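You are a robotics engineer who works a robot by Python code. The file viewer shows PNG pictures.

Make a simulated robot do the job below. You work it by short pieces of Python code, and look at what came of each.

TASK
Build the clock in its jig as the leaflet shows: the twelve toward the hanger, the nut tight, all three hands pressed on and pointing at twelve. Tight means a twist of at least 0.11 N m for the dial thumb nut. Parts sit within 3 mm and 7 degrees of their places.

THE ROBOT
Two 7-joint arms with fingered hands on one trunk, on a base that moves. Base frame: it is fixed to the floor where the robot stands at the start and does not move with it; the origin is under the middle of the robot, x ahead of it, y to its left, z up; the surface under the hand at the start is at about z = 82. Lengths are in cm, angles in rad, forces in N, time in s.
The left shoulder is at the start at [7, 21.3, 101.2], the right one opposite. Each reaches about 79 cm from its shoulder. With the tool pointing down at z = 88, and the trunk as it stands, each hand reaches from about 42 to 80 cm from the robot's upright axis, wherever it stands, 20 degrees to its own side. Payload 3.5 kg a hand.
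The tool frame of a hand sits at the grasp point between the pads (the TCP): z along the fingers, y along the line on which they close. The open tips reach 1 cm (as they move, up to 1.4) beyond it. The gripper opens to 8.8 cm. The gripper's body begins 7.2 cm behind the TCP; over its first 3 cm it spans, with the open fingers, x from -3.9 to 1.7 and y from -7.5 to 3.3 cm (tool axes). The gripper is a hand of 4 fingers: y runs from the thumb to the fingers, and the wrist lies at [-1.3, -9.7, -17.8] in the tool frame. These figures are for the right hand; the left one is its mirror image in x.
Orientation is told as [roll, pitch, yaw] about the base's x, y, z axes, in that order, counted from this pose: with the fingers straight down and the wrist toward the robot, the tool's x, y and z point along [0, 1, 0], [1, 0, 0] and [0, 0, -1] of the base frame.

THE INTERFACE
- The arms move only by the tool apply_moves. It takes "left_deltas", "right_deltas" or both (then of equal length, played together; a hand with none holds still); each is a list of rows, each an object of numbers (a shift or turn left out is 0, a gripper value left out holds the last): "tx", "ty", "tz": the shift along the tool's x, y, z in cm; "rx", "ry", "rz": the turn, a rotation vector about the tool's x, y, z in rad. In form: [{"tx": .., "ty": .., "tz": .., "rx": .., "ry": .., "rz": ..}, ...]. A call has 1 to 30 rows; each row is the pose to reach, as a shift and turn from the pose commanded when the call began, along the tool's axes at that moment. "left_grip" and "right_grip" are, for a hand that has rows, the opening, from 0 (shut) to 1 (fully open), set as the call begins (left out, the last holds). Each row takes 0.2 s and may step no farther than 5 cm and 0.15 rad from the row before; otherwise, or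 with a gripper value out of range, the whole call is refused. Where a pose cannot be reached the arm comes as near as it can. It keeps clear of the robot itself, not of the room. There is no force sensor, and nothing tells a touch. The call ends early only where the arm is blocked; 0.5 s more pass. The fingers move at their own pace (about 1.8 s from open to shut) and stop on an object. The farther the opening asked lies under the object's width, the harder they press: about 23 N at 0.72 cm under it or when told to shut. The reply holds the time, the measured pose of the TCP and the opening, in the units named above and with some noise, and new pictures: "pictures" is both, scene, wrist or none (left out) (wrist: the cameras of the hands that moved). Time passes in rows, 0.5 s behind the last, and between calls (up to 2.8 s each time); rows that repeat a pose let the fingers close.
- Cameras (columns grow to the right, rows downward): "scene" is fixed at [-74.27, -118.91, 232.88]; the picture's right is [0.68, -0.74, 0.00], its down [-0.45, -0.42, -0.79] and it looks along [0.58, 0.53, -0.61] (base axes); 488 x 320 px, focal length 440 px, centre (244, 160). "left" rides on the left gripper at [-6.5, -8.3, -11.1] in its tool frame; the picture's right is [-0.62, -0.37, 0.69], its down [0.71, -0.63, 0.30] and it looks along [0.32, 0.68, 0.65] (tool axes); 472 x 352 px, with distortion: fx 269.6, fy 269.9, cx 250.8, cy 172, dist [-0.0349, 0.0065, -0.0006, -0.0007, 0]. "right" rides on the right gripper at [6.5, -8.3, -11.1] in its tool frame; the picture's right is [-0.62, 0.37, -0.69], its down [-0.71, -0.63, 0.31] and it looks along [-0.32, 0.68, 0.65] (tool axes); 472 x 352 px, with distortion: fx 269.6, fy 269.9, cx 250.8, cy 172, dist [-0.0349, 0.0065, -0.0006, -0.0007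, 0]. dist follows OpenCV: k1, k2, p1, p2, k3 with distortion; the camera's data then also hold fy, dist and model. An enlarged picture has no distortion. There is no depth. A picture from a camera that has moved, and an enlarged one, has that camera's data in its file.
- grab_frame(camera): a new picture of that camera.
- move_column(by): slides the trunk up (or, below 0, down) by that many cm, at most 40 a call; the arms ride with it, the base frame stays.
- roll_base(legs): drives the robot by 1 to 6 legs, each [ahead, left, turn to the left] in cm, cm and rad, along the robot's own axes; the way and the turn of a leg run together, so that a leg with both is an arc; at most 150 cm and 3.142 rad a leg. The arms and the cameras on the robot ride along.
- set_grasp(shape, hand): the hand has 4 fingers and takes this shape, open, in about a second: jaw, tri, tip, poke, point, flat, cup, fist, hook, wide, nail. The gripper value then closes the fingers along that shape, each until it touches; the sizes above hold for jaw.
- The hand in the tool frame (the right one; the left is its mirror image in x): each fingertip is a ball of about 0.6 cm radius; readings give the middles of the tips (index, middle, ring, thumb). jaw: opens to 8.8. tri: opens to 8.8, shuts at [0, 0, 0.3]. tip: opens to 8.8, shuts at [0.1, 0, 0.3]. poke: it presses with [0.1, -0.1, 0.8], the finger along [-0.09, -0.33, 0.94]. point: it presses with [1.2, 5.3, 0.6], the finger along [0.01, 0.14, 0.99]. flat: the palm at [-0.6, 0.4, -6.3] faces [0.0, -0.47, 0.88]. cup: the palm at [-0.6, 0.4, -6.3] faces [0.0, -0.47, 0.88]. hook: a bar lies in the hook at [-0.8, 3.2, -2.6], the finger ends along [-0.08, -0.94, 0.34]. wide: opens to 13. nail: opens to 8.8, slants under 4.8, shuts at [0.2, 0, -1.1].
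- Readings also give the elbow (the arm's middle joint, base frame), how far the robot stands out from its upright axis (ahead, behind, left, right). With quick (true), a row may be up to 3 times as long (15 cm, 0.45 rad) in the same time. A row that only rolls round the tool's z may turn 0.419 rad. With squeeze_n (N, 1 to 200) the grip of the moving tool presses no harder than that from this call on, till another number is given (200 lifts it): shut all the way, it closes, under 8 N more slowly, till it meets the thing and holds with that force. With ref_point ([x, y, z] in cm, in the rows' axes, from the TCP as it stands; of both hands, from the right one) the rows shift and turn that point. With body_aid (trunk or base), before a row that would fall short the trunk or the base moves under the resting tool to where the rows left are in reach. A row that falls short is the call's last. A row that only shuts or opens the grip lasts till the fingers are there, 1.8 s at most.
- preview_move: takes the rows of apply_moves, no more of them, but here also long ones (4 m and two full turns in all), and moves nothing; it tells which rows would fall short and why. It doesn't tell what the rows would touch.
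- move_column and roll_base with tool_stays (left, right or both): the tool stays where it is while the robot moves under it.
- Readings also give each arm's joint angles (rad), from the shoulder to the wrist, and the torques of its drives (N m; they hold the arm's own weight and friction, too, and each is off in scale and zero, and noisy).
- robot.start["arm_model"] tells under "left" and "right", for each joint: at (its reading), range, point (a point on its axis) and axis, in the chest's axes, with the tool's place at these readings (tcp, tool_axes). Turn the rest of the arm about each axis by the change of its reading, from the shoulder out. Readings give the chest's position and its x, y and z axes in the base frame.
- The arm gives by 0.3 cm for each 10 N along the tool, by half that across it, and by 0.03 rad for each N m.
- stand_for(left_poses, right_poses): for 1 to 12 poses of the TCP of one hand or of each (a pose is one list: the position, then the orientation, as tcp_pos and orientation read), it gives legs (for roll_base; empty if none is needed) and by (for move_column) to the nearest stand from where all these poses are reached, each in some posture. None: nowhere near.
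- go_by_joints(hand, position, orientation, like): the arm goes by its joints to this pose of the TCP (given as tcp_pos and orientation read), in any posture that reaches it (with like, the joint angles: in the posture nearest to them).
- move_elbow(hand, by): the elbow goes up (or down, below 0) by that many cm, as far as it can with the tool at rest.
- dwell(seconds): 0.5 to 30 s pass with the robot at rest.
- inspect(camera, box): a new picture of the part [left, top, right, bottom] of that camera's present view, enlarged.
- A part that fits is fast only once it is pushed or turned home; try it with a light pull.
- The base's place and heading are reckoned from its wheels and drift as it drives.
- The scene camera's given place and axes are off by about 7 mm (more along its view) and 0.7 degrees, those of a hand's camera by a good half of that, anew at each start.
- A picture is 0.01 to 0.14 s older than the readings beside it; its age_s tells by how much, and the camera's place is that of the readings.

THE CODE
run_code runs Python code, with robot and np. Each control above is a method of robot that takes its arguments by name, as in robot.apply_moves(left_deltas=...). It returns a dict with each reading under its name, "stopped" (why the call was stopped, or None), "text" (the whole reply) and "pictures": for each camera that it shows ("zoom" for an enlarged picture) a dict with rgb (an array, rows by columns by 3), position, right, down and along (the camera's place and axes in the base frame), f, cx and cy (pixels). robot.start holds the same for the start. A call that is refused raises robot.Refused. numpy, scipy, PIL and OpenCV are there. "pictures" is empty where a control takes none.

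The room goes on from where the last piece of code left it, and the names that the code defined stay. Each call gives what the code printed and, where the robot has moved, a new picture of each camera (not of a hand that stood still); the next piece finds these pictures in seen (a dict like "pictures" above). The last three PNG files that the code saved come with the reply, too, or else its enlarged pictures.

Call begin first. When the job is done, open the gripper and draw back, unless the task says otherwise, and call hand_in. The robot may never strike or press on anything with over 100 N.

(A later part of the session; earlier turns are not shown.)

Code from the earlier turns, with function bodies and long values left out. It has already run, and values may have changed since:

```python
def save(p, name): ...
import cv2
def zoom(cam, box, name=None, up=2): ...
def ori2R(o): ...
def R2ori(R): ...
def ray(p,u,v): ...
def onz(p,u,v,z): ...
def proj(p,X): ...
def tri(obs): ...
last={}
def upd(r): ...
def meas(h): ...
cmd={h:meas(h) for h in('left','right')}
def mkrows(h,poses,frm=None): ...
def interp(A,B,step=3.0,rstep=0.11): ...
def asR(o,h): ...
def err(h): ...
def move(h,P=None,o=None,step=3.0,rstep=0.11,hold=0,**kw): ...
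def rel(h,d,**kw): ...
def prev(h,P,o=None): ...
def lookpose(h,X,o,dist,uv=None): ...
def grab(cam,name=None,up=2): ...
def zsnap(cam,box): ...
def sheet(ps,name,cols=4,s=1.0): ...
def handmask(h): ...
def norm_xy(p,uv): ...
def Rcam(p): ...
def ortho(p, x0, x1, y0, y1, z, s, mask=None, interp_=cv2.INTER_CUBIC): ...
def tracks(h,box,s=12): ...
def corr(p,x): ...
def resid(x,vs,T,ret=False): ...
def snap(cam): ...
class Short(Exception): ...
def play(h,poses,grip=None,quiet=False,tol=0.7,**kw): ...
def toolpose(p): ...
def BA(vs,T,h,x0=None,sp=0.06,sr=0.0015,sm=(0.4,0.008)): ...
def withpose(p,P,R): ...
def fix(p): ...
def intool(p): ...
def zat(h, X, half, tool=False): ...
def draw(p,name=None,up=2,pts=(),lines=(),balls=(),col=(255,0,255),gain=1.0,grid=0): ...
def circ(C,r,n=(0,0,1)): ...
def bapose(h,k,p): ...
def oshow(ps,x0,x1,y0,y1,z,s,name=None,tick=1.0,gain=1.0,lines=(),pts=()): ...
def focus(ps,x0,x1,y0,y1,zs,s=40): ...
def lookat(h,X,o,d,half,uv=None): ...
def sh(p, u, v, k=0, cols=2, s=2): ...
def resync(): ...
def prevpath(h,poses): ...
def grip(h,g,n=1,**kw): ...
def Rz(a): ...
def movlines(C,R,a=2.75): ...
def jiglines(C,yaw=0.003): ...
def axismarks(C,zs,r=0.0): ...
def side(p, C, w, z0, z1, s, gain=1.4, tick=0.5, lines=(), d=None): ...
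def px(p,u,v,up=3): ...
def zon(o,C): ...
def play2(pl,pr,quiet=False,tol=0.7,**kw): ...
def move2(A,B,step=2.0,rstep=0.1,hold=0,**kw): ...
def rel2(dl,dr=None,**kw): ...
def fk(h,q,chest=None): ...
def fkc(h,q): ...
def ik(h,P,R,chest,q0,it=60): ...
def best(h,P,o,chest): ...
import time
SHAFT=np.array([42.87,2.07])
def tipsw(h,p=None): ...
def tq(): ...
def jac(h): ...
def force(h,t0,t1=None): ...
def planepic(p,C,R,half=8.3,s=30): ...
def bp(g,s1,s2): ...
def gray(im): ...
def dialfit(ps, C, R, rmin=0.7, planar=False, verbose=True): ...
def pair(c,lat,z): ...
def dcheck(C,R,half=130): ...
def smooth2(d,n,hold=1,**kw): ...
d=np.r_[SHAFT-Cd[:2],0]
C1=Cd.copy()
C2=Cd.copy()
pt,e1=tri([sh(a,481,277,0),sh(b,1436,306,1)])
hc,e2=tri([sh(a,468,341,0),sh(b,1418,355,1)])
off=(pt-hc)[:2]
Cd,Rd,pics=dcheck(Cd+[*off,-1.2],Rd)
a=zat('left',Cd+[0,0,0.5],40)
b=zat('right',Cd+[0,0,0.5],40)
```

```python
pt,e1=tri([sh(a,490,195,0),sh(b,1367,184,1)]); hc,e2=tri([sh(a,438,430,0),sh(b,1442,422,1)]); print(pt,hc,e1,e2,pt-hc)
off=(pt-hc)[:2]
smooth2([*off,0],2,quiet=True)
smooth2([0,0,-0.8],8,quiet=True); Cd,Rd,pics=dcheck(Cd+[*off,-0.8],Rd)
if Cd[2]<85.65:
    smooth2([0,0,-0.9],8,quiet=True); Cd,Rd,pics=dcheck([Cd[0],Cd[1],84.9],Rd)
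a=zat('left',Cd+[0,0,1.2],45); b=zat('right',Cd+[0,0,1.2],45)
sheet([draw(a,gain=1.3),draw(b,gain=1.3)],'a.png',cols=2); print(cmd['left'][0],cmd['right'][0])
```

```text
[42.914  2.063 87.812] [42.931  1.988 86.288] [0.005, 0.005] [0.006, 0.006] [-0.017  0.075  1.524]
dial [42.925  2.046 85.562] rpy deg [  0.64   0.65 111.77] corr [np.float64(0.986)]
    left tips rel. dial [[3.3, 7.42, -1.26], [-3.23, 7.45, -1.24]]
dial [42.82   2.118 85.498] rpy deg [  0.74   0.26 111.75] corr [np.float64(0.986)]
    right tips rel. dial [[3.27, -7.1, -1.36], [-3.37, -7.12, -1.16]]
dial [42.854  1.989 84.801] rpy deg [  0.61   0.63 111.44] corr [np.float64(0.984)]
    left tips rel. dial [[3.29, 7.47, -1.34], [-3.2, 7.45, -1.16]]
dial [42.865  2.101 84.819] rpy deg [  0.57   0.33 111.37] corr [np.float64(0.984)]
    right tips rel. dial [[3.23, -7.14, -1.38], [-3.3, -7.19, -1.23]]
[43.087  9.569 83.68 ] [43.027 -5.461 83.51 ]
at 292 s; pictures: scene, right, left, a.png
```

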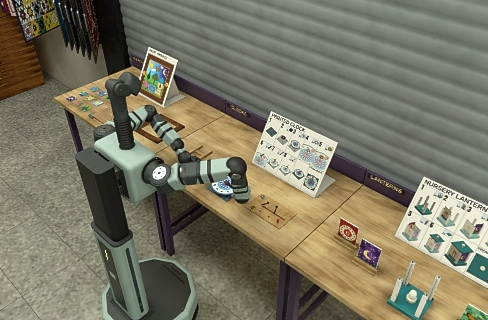

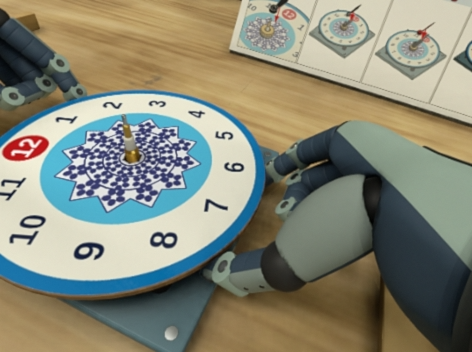

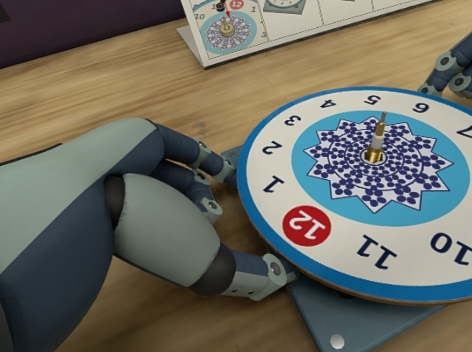

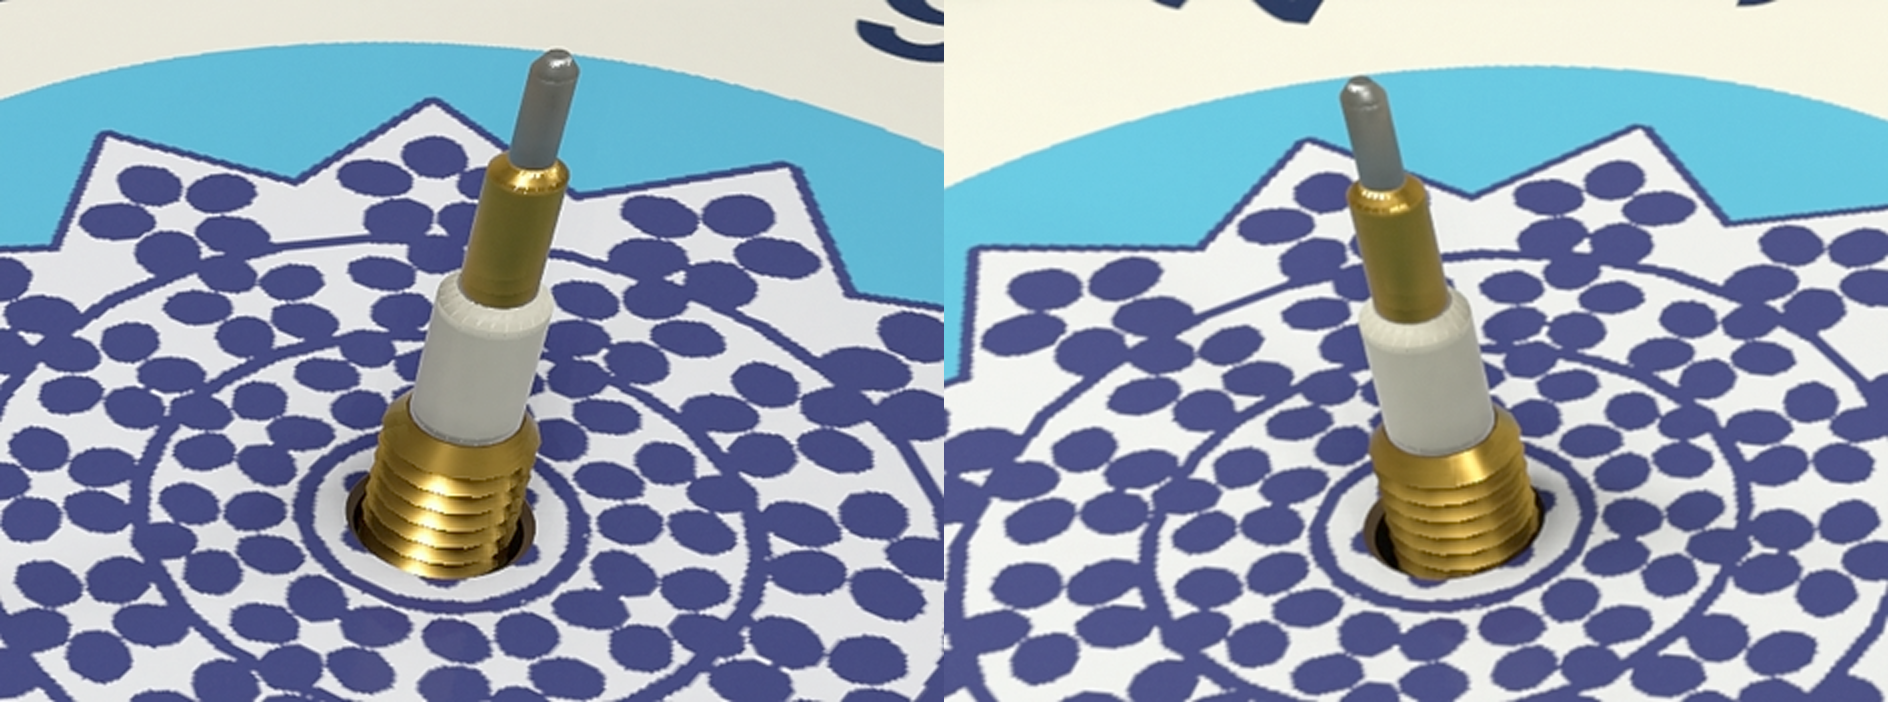

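```python
rel2(np.array([0,1.8,0]),np.array([0,-1.8,0]),step=0.2,quiet=True)
rel2(np.array([0,1.0,5]),np.array([0,-1.0,5]),step=0.8,hold=2)
Cd,Rd,pics=dcheck(Cd,Rd)
sheet([draw(p) for p in pics],'a.png',cols=2)
```

```text
left at [43.05, 12.47, 88.69] [-0.692, 0.001, -0.003] err [-0.037  0.101  0.01 ] [ 0.008  0.001 -0.003] tips [0.04, 3.25, 0.28] [-0.02, -3.34, 0.16]
right at [42.87, -8.22, 88.55] [0.699, -0.001, -0.001] err [-0.157  0.041  0.04 ] [-0.001 -0.001 -0.001] tips [0.04, 3.21, 0.31] [0.04, -3.3, 0.21]
dial [43.011  2.045 84.867] rpy deg [ -0.03   0.23 111.92] corr [np.float64(0.985)]
    left tips rel. dial [[3.25, 10.21, 3.52], [-3.33, 10.25, 3.66]]
dial [42.875  2.048 84.83 ] rpy deg [ -0.05  -0.07 111.78] corr [np.float64(0.987)]
    right tips rel. dial [[3.26, -9.99, 3.51], [-3.25, -10.05, 3.58]]
at 296 s; pictures: scene, right, left, a.png
```

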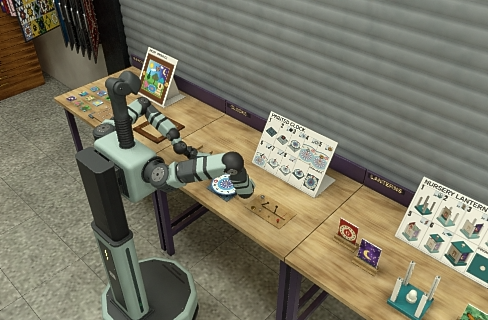

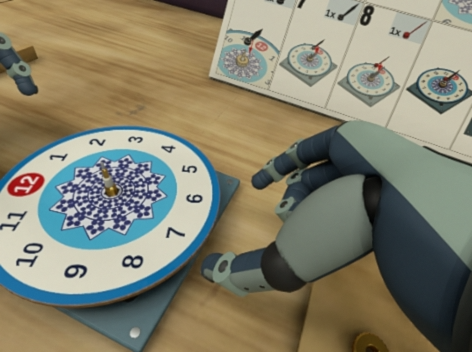

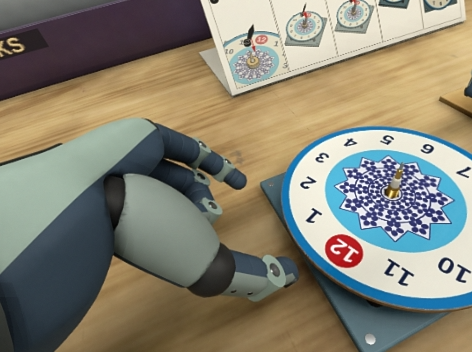

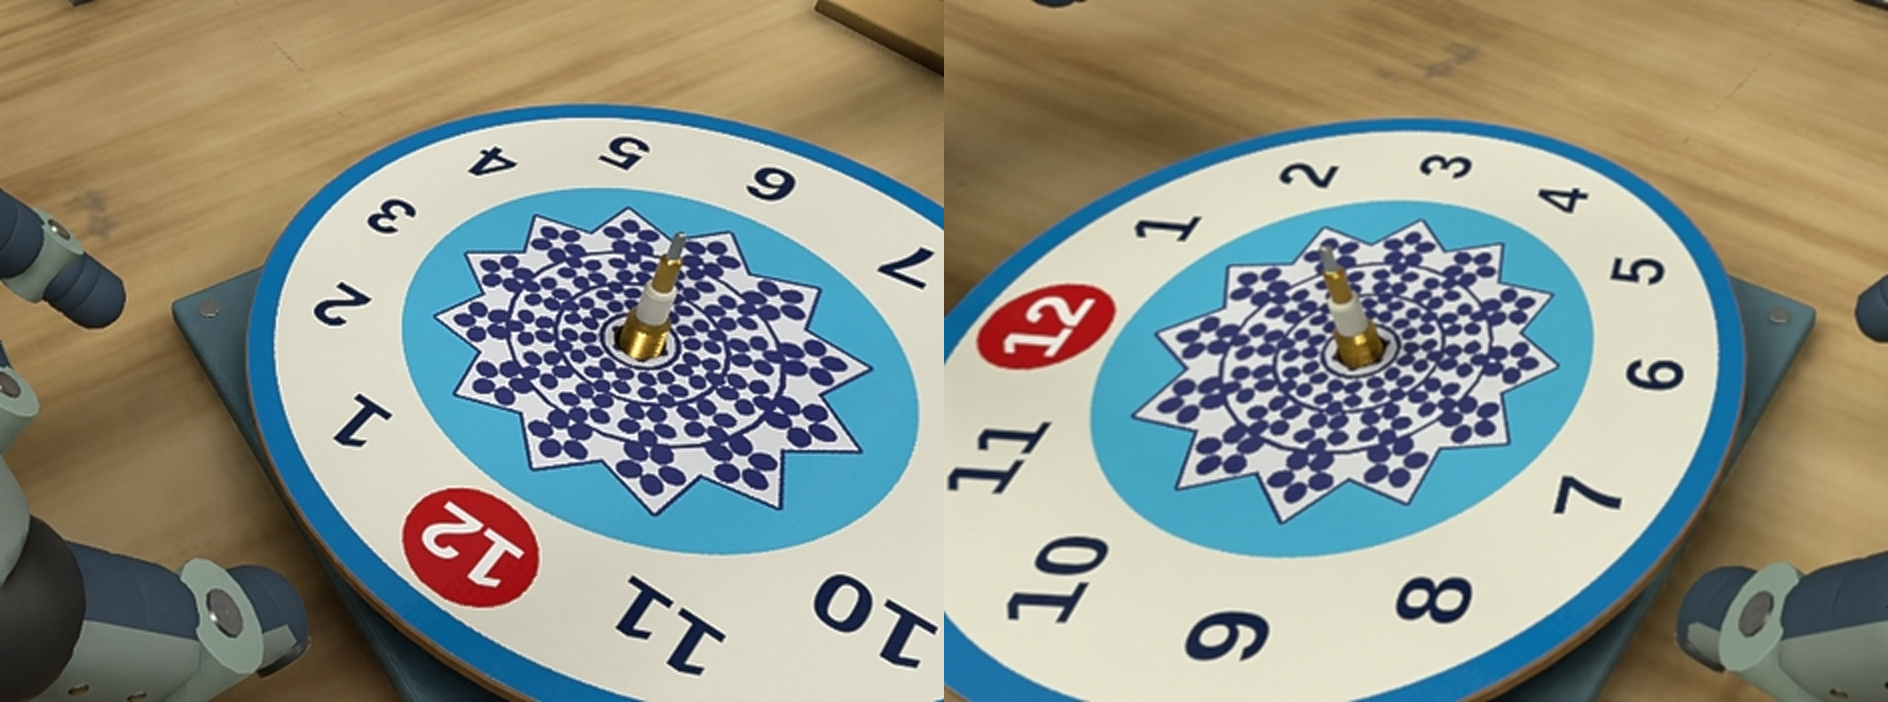

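```python
def yawrange(h,P,chest,pitch=0.0,mmin=0.08):
    q0,mg,el=best(h,P,[0,pitch,0.4 if h=='right' else -0.4],chest); y0=0.4 if h=='right' else -0.4; out=[]
    for sg in(-1,1):
        q=q0; y=y0
        while abs(y)<3.2:
            q2,mg,el=ik(h,P,ori2R([0,pitch,y+sg*0.1]),chest,q,18)
            if mg<mmin or el[2]<93: break
            q=q2; y+=sg*0.1
        out.append(round(np.degrees(y)))
    return out
t0=time.time()
for bx,by,bz in [(-3.4,19,116),(-4,10,116),(-4,0,116),(-10,0,116),(-10,10,116),(-4,0,126),(-4,8,126),(-10,8,126),(-4,8,105),(-10,8,105),(2,5,126)]:
    ch=np.array([bx,by,bz],float)
    print((bx,by,bz),'R jig',yawrange('right',[42.9,2.1,86],ch),'R hour',yawrange('right',[48,-21,83.5],ch),'R post',yawrange('right',[41.3,-27,84.5],ch),'L jig',yawrange('left',[42.9,2.1,86],ch))
print(time.time()-t0)
```

```text
(-3.4, 19, 116) R jig [-74, 172] R hour [-149, 97] R post [-172, 97] L jig [-23, -23]
(-4, 10, 116) R jig [-29, 160] R hour [-120, 115] R post [-183, 132] L jig [-120, -11]
(-4, 0, 116) R jig [0, 143] R hour [-80, 132] R post [-183, 183] L jig [-149, 11]
(-10, 0, 116) R jig [-6, 120] R hour [-69, 109] R post [-109, 126] L jig [-138, 17]
(-10, 10, 116) R jig [-34, 138] R hour [-92, 92] R post [-149, 103] L jig [-103, -11]
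(-4, 0, 126) R jig [-11, 132] R hour [-80, 126] R post [-183, 183] L jig [-143, 17]
(-4, 8, 126) R jig [-29, 149] R hour [-103, 115] R post [-183, 149] L jig [-120, 0]
(-10, 8, 126) R jig [-34, 132] R hour [-80, 80] R post [-149, 103] L jig [-97, 6]
(-4, 8, 105) R jig [-29, 149] R hour [-109, 115] R post [-166, 120] L jig [-138, -6]
(-10, 8, 105) R jig [-29, 126] R hour [-86, 92] R post [-132, 103] L jig [-115, -6]
(2, 5, 126) R jig [-6, 155] R hour [-138, 183] R post [-183, 178] L jig [-143, -6]
44.24937319755554
at 296 s; pictures: none, as the robot has not moved
```

```python
move2(([44,30,98],[0,0,-0.5]),([43,-8,98],[0,0,0.8]),step=2,quiet=True)
r=upd(robot.roll_base(legs=[[0,-9,0]])); print(r['stopped'],last['robot x, y, heading'],last['chest position']); upd(robot.dwell(seconds=1)); resync()
upd(robot.set_grasp(shape='jaw',hand='right')); upd(robot.set_grasp(shape='jaw',hand='left'))
print(last['left_joint angles'],last['right_joint angles'],cmd['left'][0],cmd['right'][0])
P=[42.9,2.07,92]
prevpath('right',[(P,[0,0,y]) for y in (0.8,1.3,1.8,2.1,2.4,2.7)]); prevpath('right',[(P,[0,0,y]) for y in (0.8,0.4,0.0,-0.3,-0.6)])
```

```text
None [-3.72, 9.59, 0.008] [-3.48, 9.58, 116.25]
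[2.203, 0.7, 0.976, 2.135, 0.766, 0.182, -0.696] [2.623, 0.351, -0.347, 2.021, -0.527, -0.269, -1.08] [44.   21.29 97.86] [ 42.94 -16.58  98.06]
every row is in reach
every row is in reach
at 304 s; pictures: scene, right, left
```

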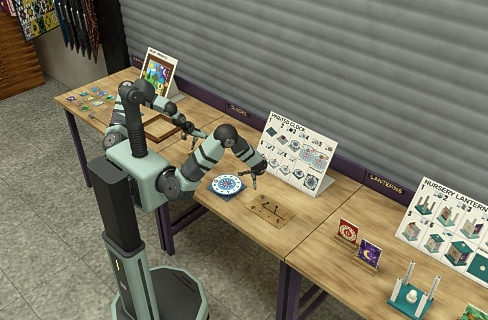

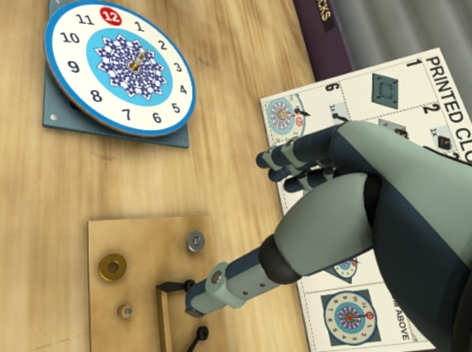

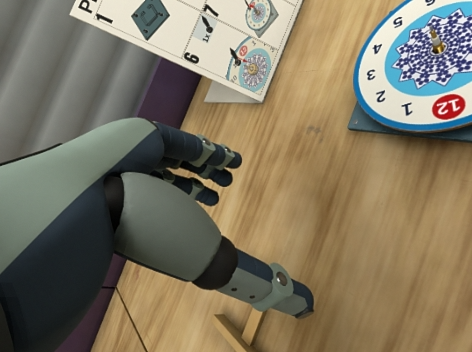

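```python
oO=[0,-0.45,-1.15]; PO=lookpose('left',[42.9,2.1,86],oO,31,(350,110)); print(PO)
if prevpath('left',[(PO,oO)]): move('left',PO,oO,step=2,hold=2)
move('right',[42.9,-4,93],[0,0,1.2],step=2,hold=2)
Cd,Rd,pics=dcheck([42.9,2.07,84.85],Rd,half=100)
print(pics[0]['position'],last['left_joint angles'])
sheet([draw(p) for p in pics],'a.png',cols=2)
```

```text
[44.209 20.086 92.506]
every row is in reach
left at [44.11, 20.01, 92.43] [0.003, -0.451, -1.148] open 8.8 err [-0.099 -0.076 -0.076] [ 0.    -0.003  0.003]
right at [43.03, -4.15, 92.82] [0.003, 0.002, 1.199] open 8.73 err [ 0.13 -0.15 -0.18] [-0.001  0.004 -0.001]
dial [42.906  2.147 84.823] rpy deg [  0.34   0.04 111.81] corr [np.float64(0.956)]
    left tips rel. dial [[2.66, 13.71, 9.64], [-0.57, 22.08, 5.36]]
dial [42.951  2.034 84.717] rpy deg [  0.11   0.16 111.71] corr [np.float64(0.979)]
    right tips rel. dial [[1.29, -1.36, 7.76], [-1.83, -10.76, 7.96]]
[33.258 28.676 98.244] [1.819, 0.993, 0.867, 1.972, -0.012, -0.18, -1.74]
at 309 s; pictures: scene, right, left, a.png
```

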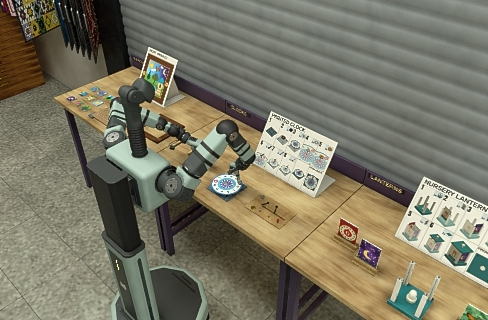

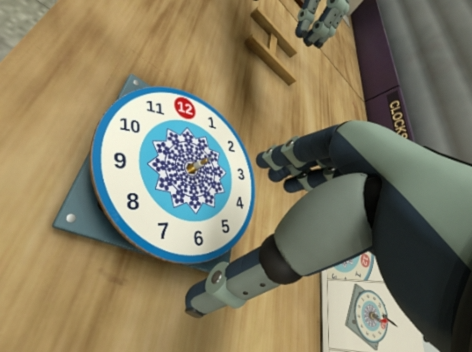

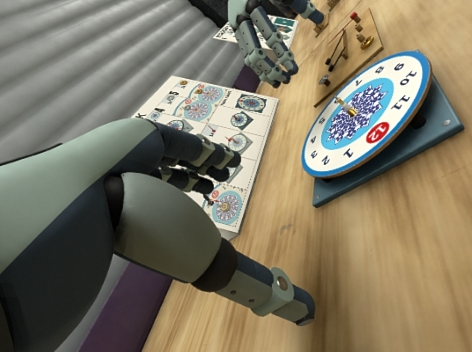

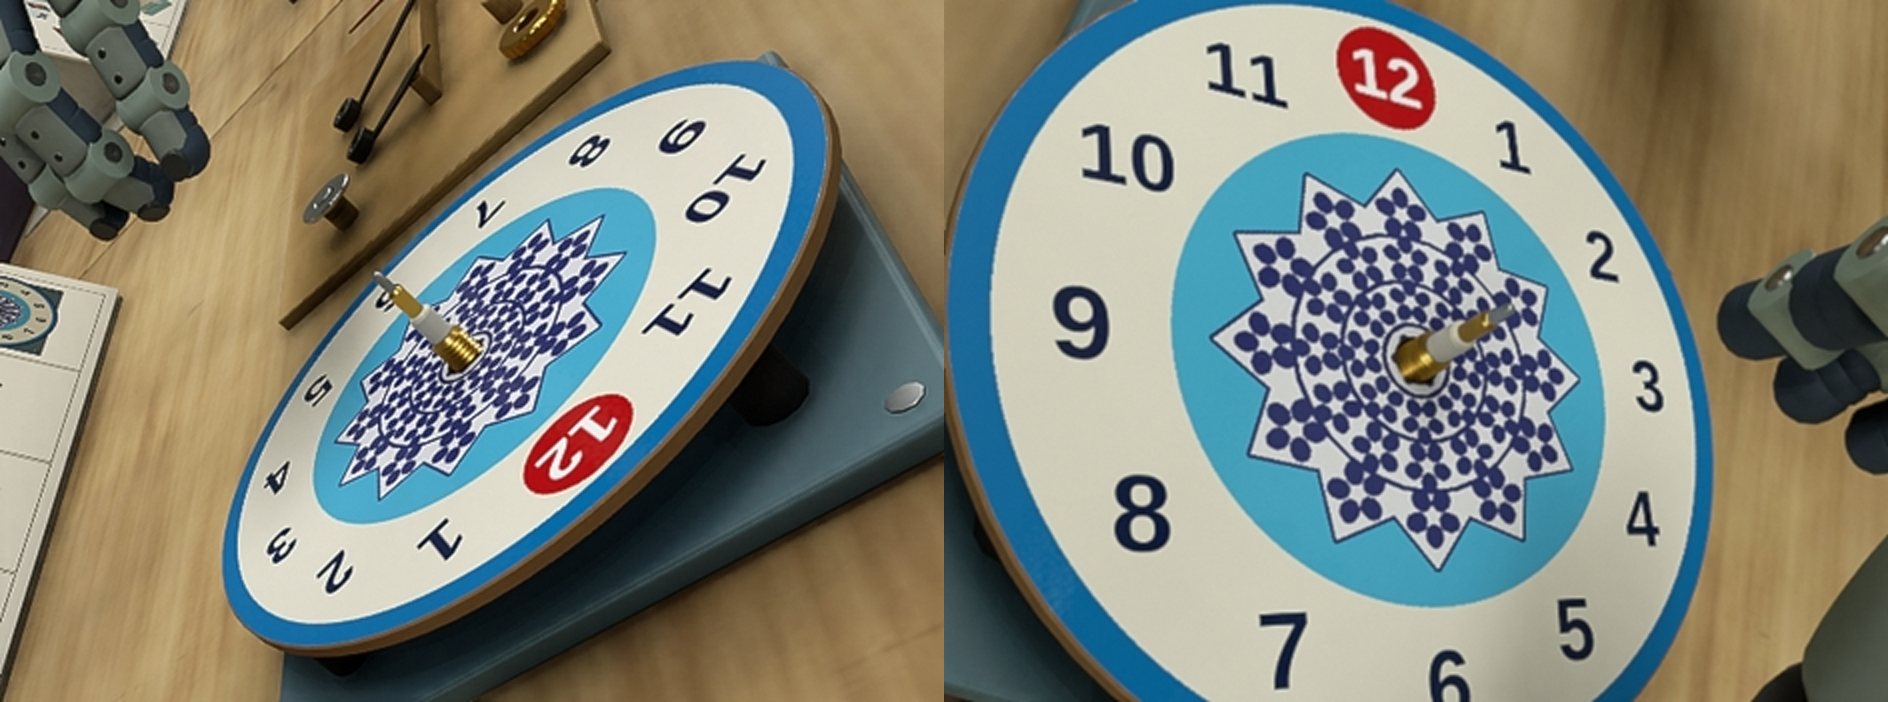

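```python
DCEN=np.array([42.92,2.08,84.83]); SHAFT=DCEN[:2].copy()
def fullpic(h):
    p=robot.grab_frame(camera=h); q=dict(p['pictures'][h]); q['tcp']=meas(h); q['hand']=h; return fix(q)
def hmask(p,extra=()):
    # mask out the own hand in a picture p (any zoom) from the open-hand polygon plus the present fingertips
    h=p['hand']; base=intool(dict(f=269.6,fy=269.9,cx=250.8,cy=172.0,dist=np.array([-0.0349,0.0065,-0.0006,-0.0007,0]),hand=h))
    m=handmask(h).copy(); tips=np.array(last[h+'_fingertips']); uv=proj(base,tips); 
    for i,t in enumerate(uv):
        root=(300,250) if i==3 else (330,150)
        if h=='left': root=(501-root[0],root[1])
        cv2.line(m,(int(t[0]),int(t[1])),root,0,50 if i==3 else 40)
    if p.get('dist') is not None: return m
    H,W=p['rgb'].shape[:2]; vv,uu=np.mgrid[0:H,0:W]; q=intool(p)
    X=q['position']+(((uu-p['cx'])/p['f'])[...,None]*q['right']+((vv-p['cy'])/p['f'])[...,None]*q['down']+q['along'])*10
    w=proj(base,X.reshape(-1,3)).reshape(H,W,2).astype(np.float32)
    return cv2.remap(m,w[...,0],w[...,1],cv2.INTER_NEAREST,borderValue=255)
def dial_loc(h,half=130,rmin=1.6,verbose=True):
    global Rd
    p=zat(h,DCEN,half); p['mask']=hmask(p); C,R=dialfit(p,DCEN,Rd,rmin=rmin,verbose=verbose)
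    yaw=np.arctan2(R[1,0],R[0,0]); Rd=Rz(yaw)
    P=p['tool'][0]+DCEN-C
    if verbose: print('  ',h,'true',P,'true-cmd',P-cmd[h][0])
    return P,yaw,p
move('right',[42.92,2.08,91],[0,0,2.05],step=2)
move('right',[42.92,2.08,86.6],step=0.8,hold=2)
P,yaw,p=dial_loc('right'); print(last['right_joint angles'],last['right_fingertips'])
q=zat('left',DCEN+[0,0,1],80)
sheet([draw(p),draw(q)],'a.png',cols=2)
```

```text
right at [43.18, 1.79, 90.92] [0.0, -0.003, 2.049] open 8.73 err [ 0.26 -0.29 -0.08] [ 0.003  0.001 -0.001]
right at [43.05, 1.96, 86.44] [0.0, -0.004, 2.048] open 8.73 err [ 0.13 -0.12 -0.16] [ 0.004  0.002 -0.002]
dial [42.895  2.124 84.809] rpy deg [ -0.04   0.11 111.78] corr [np.float64(0.83)]
   right true [42.946  1.958 86.458] true-cmd [ 0.026 -0.122 -0.142]
[2.004, 0.014, 0.021, 1.449, -0.759, -0.719, -1.573] [[0.54, 4.83, 0.3], [-0.89, 5.04, 0.3], [-2.34, 5.03, 0.02], [0.03, -5.06, 0.1]]
at 312 s; pictures: scene, right, a.png
```

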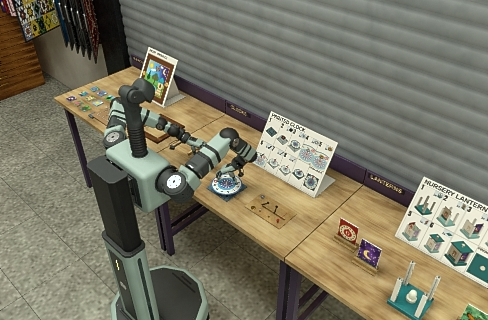

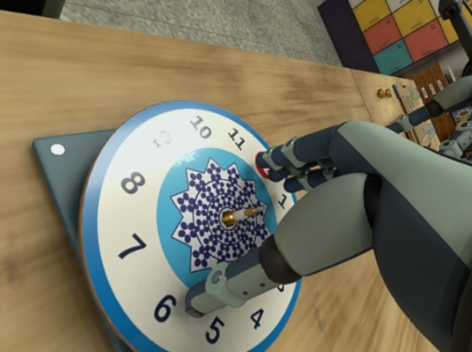

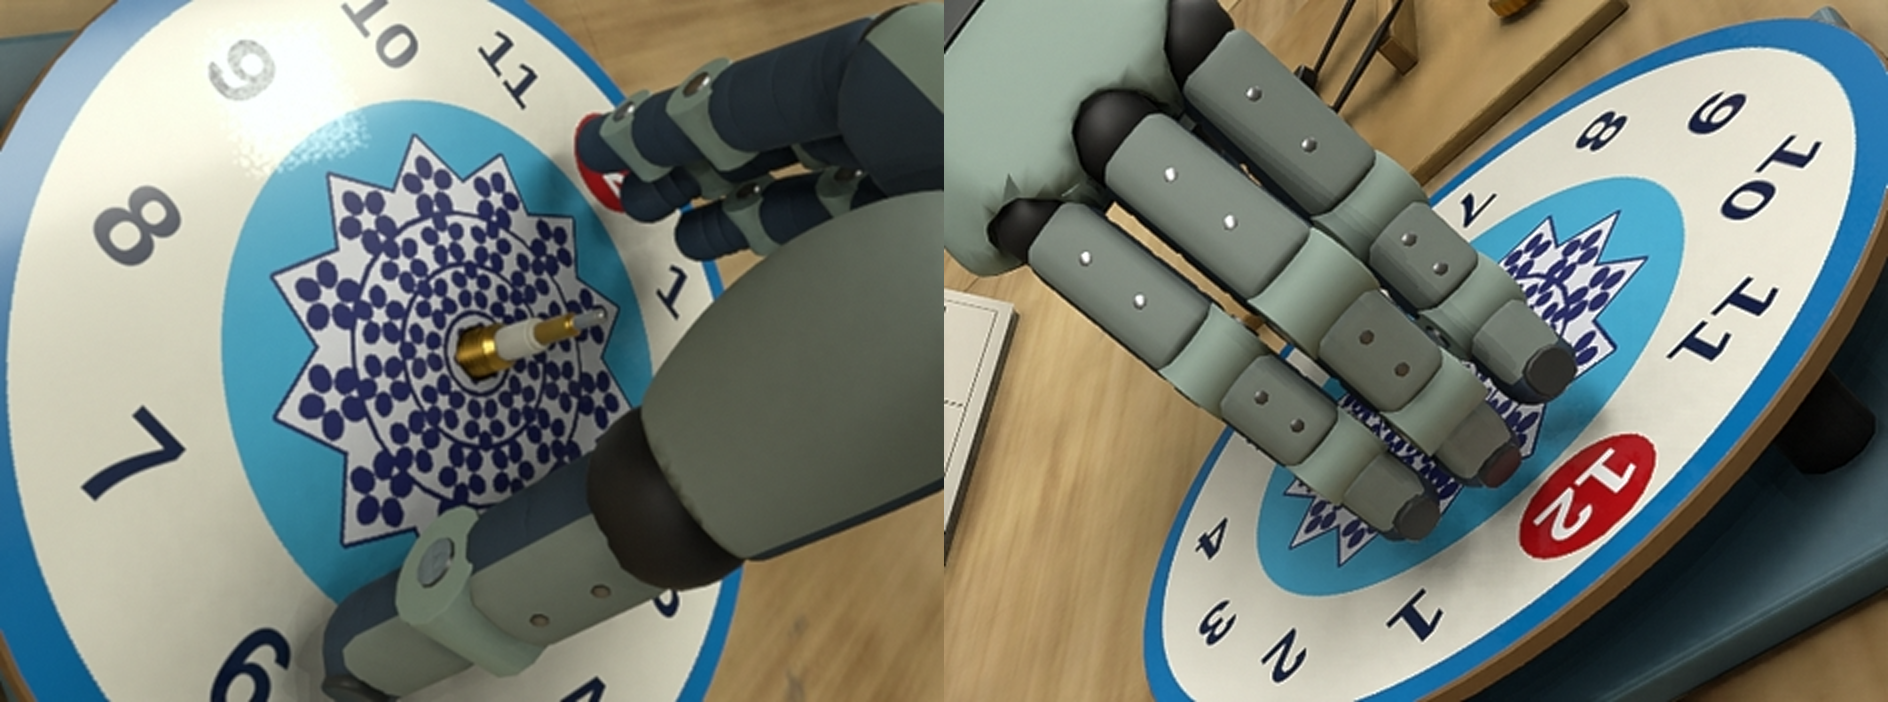

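```python
def turn(h,a,rstep=0.08,dz=0,hold=1,center=None,**kw):
    P,R=cmd[h]; n=max(1,int(np.ceil(abs(a)/rstep))); c=P if center is None else np.array([center[0],center[1],P[2]])
    ps=[(c+Rz(a*k/n)@(P-c)+[0,0,dz*k/n],Rz(a*k/n)@R) for k in list(range(1,n+1))+[n]*hold]
    return play(h,ps,**kw)
t0=last['right_joint torques']
move('right',[42.90,2.2,85.73],[0,-0.01,2.05],step=0.15,hold=2,squeeze_n=1); print(force('right',t0),last['right_fingertips'])
P,yaw,p=dial_loc('right')
turn('right',-0.3,0.06); print(force('right',t0),last['right_fingertips'])
Rd=Rz(yaw-0.15)
P,yaw,p=dial_loc('right'); draw(p,'a.png');
```

```text
right at [43.04, 2.04, 85.86] [0.002, -0.012, 2.047] open 8.73 err [ 0.14 -0.16  0.13] [ 0.001  0.003 -0.003]
[-0.041  0.132 -1.785] [[0.54, 4.83, 0.3], [-0.89, 5.04, 0.3], [-2.34, 5.03, 0.02], [0.03, -5.06, 0.1]]
dial [42.938  2.143 84.928] rpy deg [  0.07   0.57 111.7 ] corr [np.float64(0.856)]
   right true [43.002  1.976 85.713] true-cmd [ 0.102 -0.224 -0.017]
right at [42.89, 2.16, 85.57] [0.003, -0.014, 1.75] open 8.64 err [-0.01 -0.04 -0.16] [0.003 0.004 0.   ]
[ 0.063  0.388 -2.468] [[0.54, 4.83, 0.3], [-0.89, 5.04, 0.3], [-2.34, 5.03, 0.02], [0.03, -5.06, 0.1]]
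dial [42.914  2.18  84.729] rpy deg [ 0.1   0.3  97.29] corr [np.float64(0.94)]
   right true [42.911  2.034 85.679] true-cmd [ 0.011 -0.166 -0.051]
at 316 s; pictures: scene, right, a.png
```

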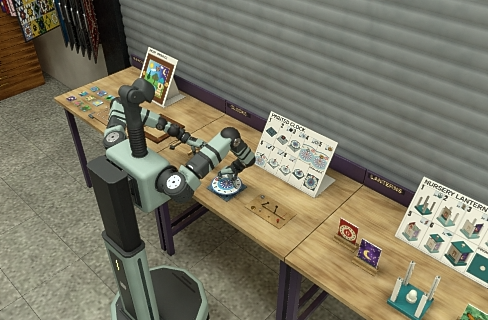

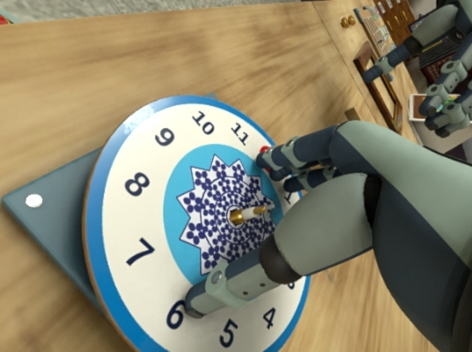

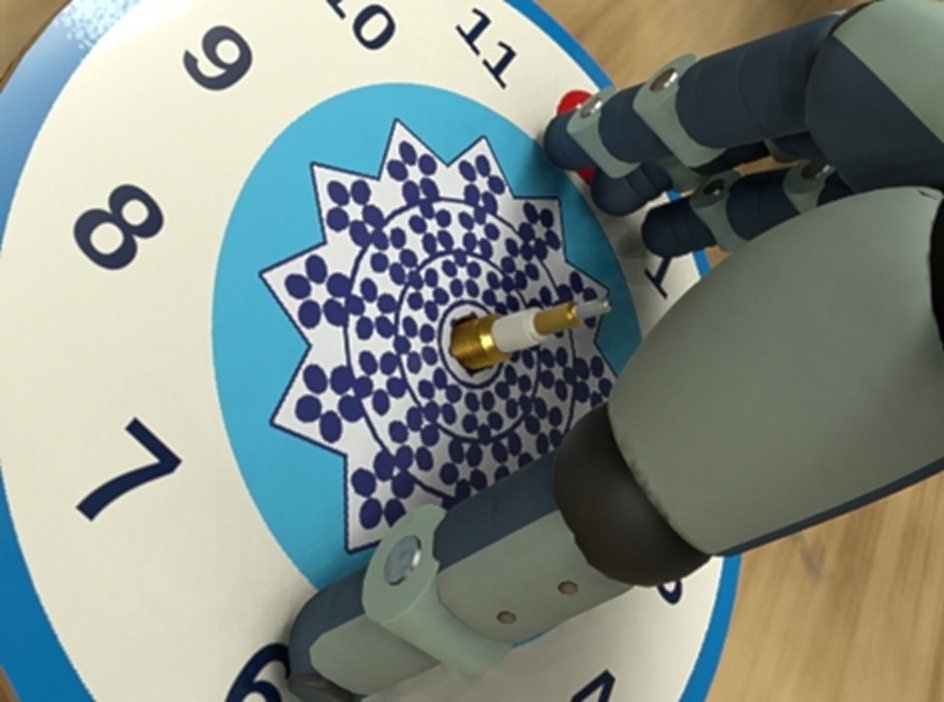

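```python
rel('right',[0,0,-0.04],quiet=True)
for k in range(9):
    if abs(yaw)<np.radians(0.6): break
    a=-np.clip(yaw,-0.35,0.35)
    turn('right',a,0.06,quiet=True); Rd=Rz(yaw+a*0.8)
    P,yaw,p=dial_loc('right'); print('    F',force('right',t0),last['right_orientation'])
    if last['right_orientation'][2]<-0.3: break
draw(p,'a.png');
```

```text
dial [42.973  2.182 84.875] rpy deg [ 0.02  0.71 77.64] corr [np.float64(0.927)]
   right true [42.968  2.064 85.679] true-cmd [ 0.068 -0.136 -0.011]
    F [ 0.676  2.678 -7.617] [-0.005, -0.013, 1.4]
dial [43.007  2.243 84.848] rpy deg [ 0.01  0.41 61.03] corr [np.float64(0.936)]
   right true [42.898  2.021 85.72 ] true-cmd [-0.002 -0.179  0.03 ]
    F [ 1.418  2.828 -6.772] [-0.003, -0.016, 1.047]
dial [43.011  2.185 84.848] rpy deg [ 0.36  0.42 45.31] corr [np.float64(0.951)]
   right true [43.003  1.993 85.693] true-cmd [ 0.103 -0.207  0.003]
    F [ 1.319  1.35  -6.37 ] [0.004, -0.015, 0.701]
dial [43.016  2.097 84.779] rpy deg [ 0.49  0.81 26.37] corr [np.float64(0.954)]
   right true [43.002  2.073 85.698] true-cmd [ 0.102 -0.127  0.008]
    F [ 1.792 -1.603 -6.668] [0.0, -0.018, 0.347]
dial [42.956  2.121 84.821] rpy deg [0.19 0.61 9.65] corr [np.float64(0.942)]
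   right true [43.037  2.    85.711] true-cmd [ 0.137 -0.2    0.021]
    F [ 2.015 -2.425 -5.024] [0.005, -0.017, 0.002]
dial [42.988  2.147 84.73 ] rpy deg [0.22 0.36 1.85] corr [np.float64(0.927)]
   right true [43.021  2.015 85.676] true-cmd [ 0.121 -0.185 -0.014]
    F [-1.081 -3.632 -1.144] [0.004, -0.02, -0.165]
dial [42.983  2.228 84.773] rpy deg [ 0.2   0.27 -0.27] corr [np.float64(0.921)]
   right true [43.035  2.013 85.678] true-cmd [ 0.135 -0.187 -0.012]
    F [-1.289 -3.06   0.374] [0.0, -0.015, -0.2]
at 327 s; pictures: scene, right, a.png
```

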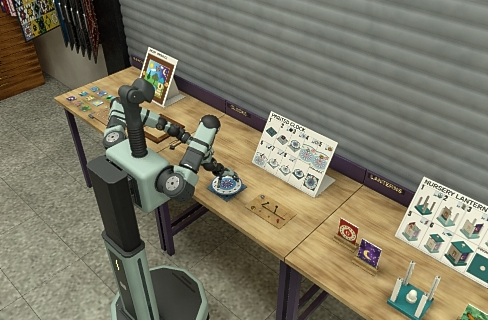

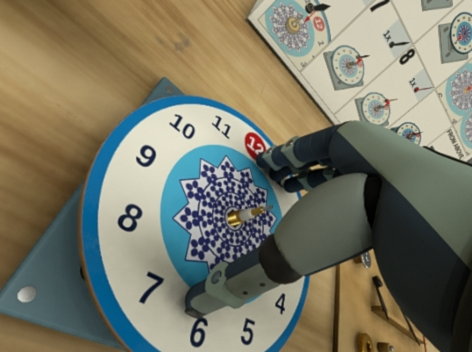

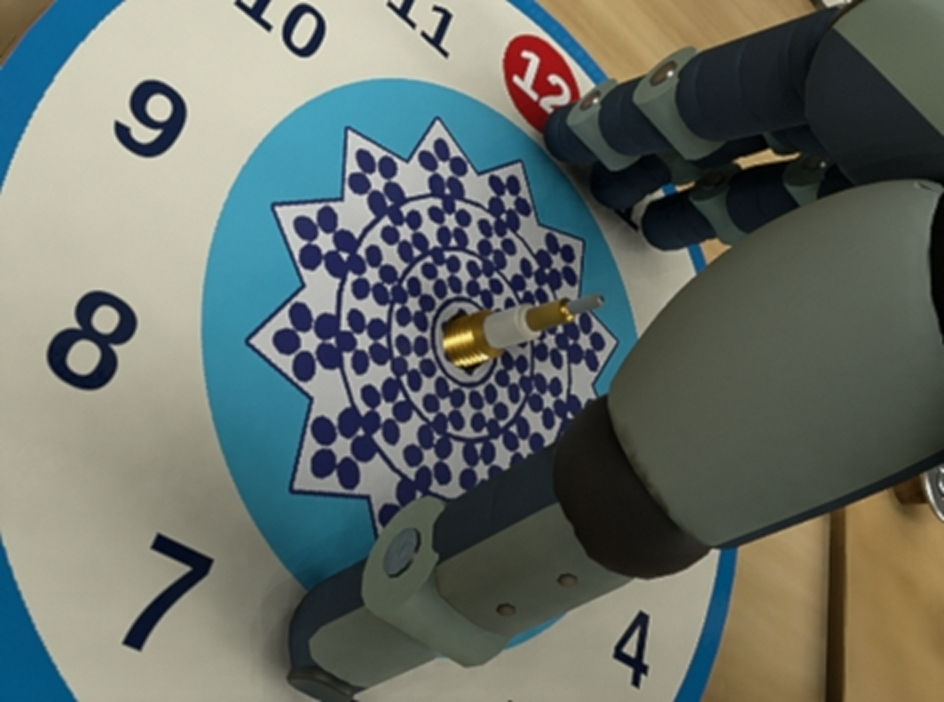

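```python
rel('right',[0,0,1],step=0.3,quiet=True); rel('right',[0,0,6],step=1.5,quiet=True)
move('right',[43,-5,93],[0,0,0.6],step=2,hold=1)
P,yaw,p=dial_loc('right',rmin=0.7); P,yaw,q=dial_loc('left',half=90,rmin=0.7)
upd(robot.set_grasp(shape='tip',hand='right'))
W0=np.array([48.9,-16.6,83.8]); N0=np.array([40.6,-18.1,83])
TV=[]
for o,d,uv in (([0,-0.25,0.2],22,(170,110)),([0,-0.25,1.3],22,(170,110)),([0,0.55,0.3],22,(170,130))):
    X=(W0+N0)/2; Pp=lookpose('right',X,o,d,uv); print(Pp)
    Pp[2]=max(Pp[2],88.5)
    move('right',Pp+[0,0,3],o,step=2,quiet=True); move('right',Pp,o,step=1.5,hold=2)
    TV.append((zat('right',W0,40),zat('right',N0,40)))
    rel('right',[0,0,3],quiet=True)
sheet([draw(t[i],up=1,gain=1.3) for i in(0,1) for t in TV],'a.png',cols=3,s=1.35)
```

```text
right at [43.08, -5.13, 92.9] [0.005, 0.0, 0.601] open 8.71 err [ 0.08 -0.13 -0.1 ] [0.004 0.003 0.001]
dial [42.877  2.1   84.794] rpy deg [ 0.07  0.32 -0.41] corr [np.float64(0.99)]
   right true [43.076 -5.16  92.901] true-cmd [ 0.076 -0.16  -0.099]
dial [42.98   2.1   84.827] rpy deg [-0.24  0.26 -0.41] corr [np.float64(0.976)]
   left true [44.164 20.143 92.495] true-cmd [-0.045  0.057 -0.012]
[ 38.898 -25.791  86.706]
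right at [38.88, -25.99, 88.36] [0.003, -0.25, 0.199] open 8.31 err [-0.018 -0.199 -0.14 ] [ 0.003  0.001 -0.   ]
[ 49.619 -26.394  86.706]
right at [49.65, -26.58, 88.25] [-0.002, -0.252, 1.299] open 8.31 err [ 0.031 -0.186 -0.25 ] [ 0.001 -0.002 -0.001]
[ 44.839 -23.619  91.189]
right at [44.75, -23.72, 91.17] [0.0, 0.546, 0.294] open 8.31 err [-0.089 -0.101 -0.019] [ 0.001 -0.004 -0.006]
at 347 s; pictures: scene, right, a.png
```

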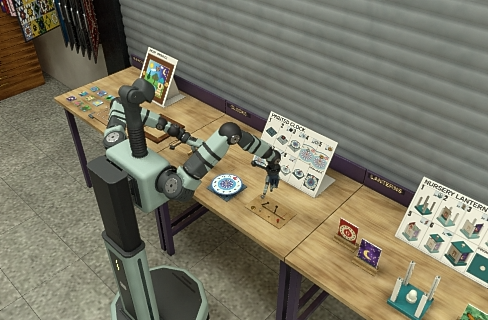

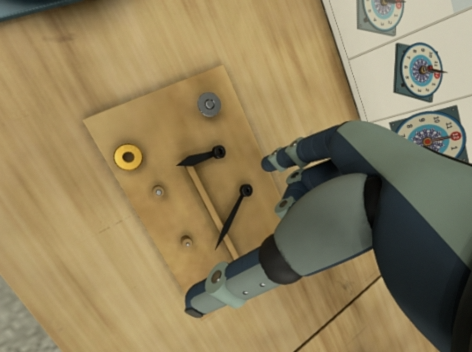

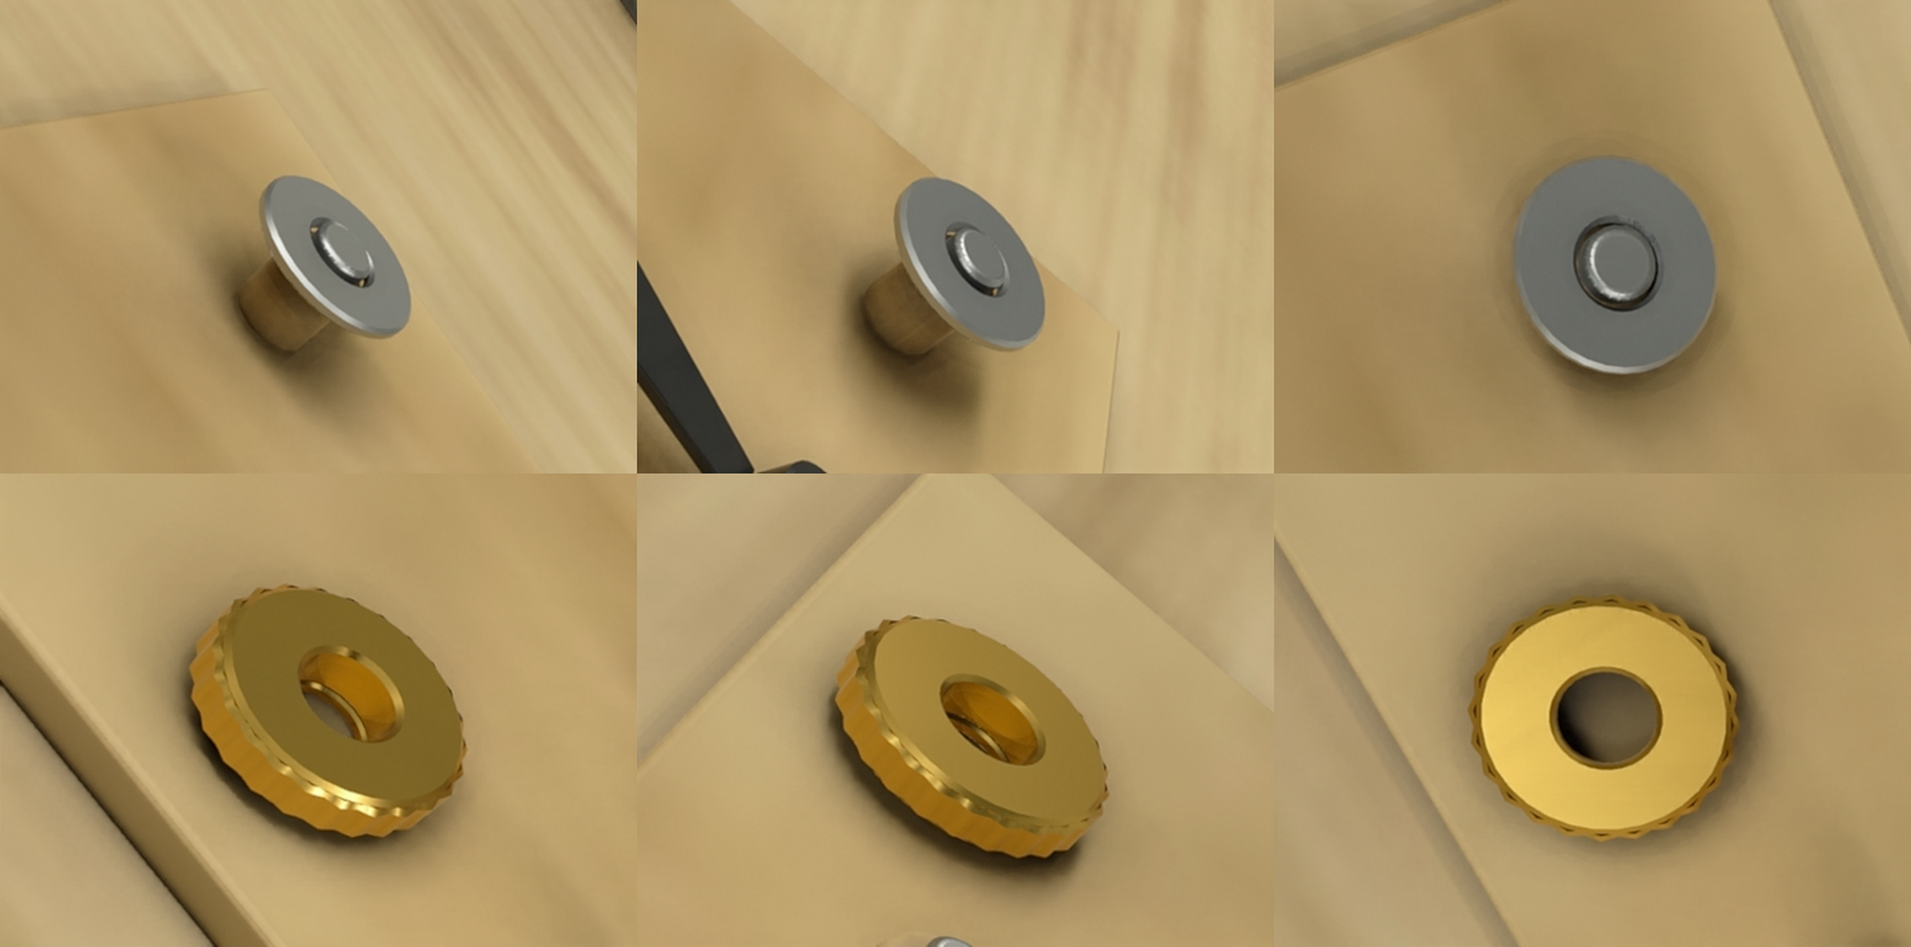

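```python
def s3(p,u,v,k): return sh(p,u,v,k,cols=3,s=1.35)
Wc,e=tri([s3(TV[0][0],339,254,0),s3(TV[1][0],973,262,1),s3(TV[2][0],1616,262,2)]); print(Wc,e)
Nc,e=tri([s3(TV[0][1],351,694,3),s3(TV[1][1],992,720,4),s3(TV[2][1],1606,718,5)]); print(Nc,e)
ims=[side(TV[0][0],Wc,1.6,82,84.8,190),side(TV[1][0],Wc,1.6,82,84.8,190),oshow(TV[2][0],Wc[0]-1.4,Wc[0]+1.4,Wc[1]-1.6,Wc[1]+1.6,Wc[2],190,tick=0.5,gain=1.3),
     side(TV[0][1],Nc,1.6,81.6,84.4,190),side(TV[1][1],Nc,1.6,81.6,84.4,190),oshow(TV[2][1],Nc[0]-1.4,Nc[0]+1.4,Nc[1]-1.6,Nc[1]+1.6,Nc[2],190,tick=0.5,gain=1.3)]
sheet(ims,'a.png',cols=3)
```

```text
[ 49.053 -16.835  83.822] [0.03, 0.039, 0.038]
[ 40.751 -18.116  83.22 ] [0.03, 0.064, 0.062]
at 347 s; pictures: a.png
```

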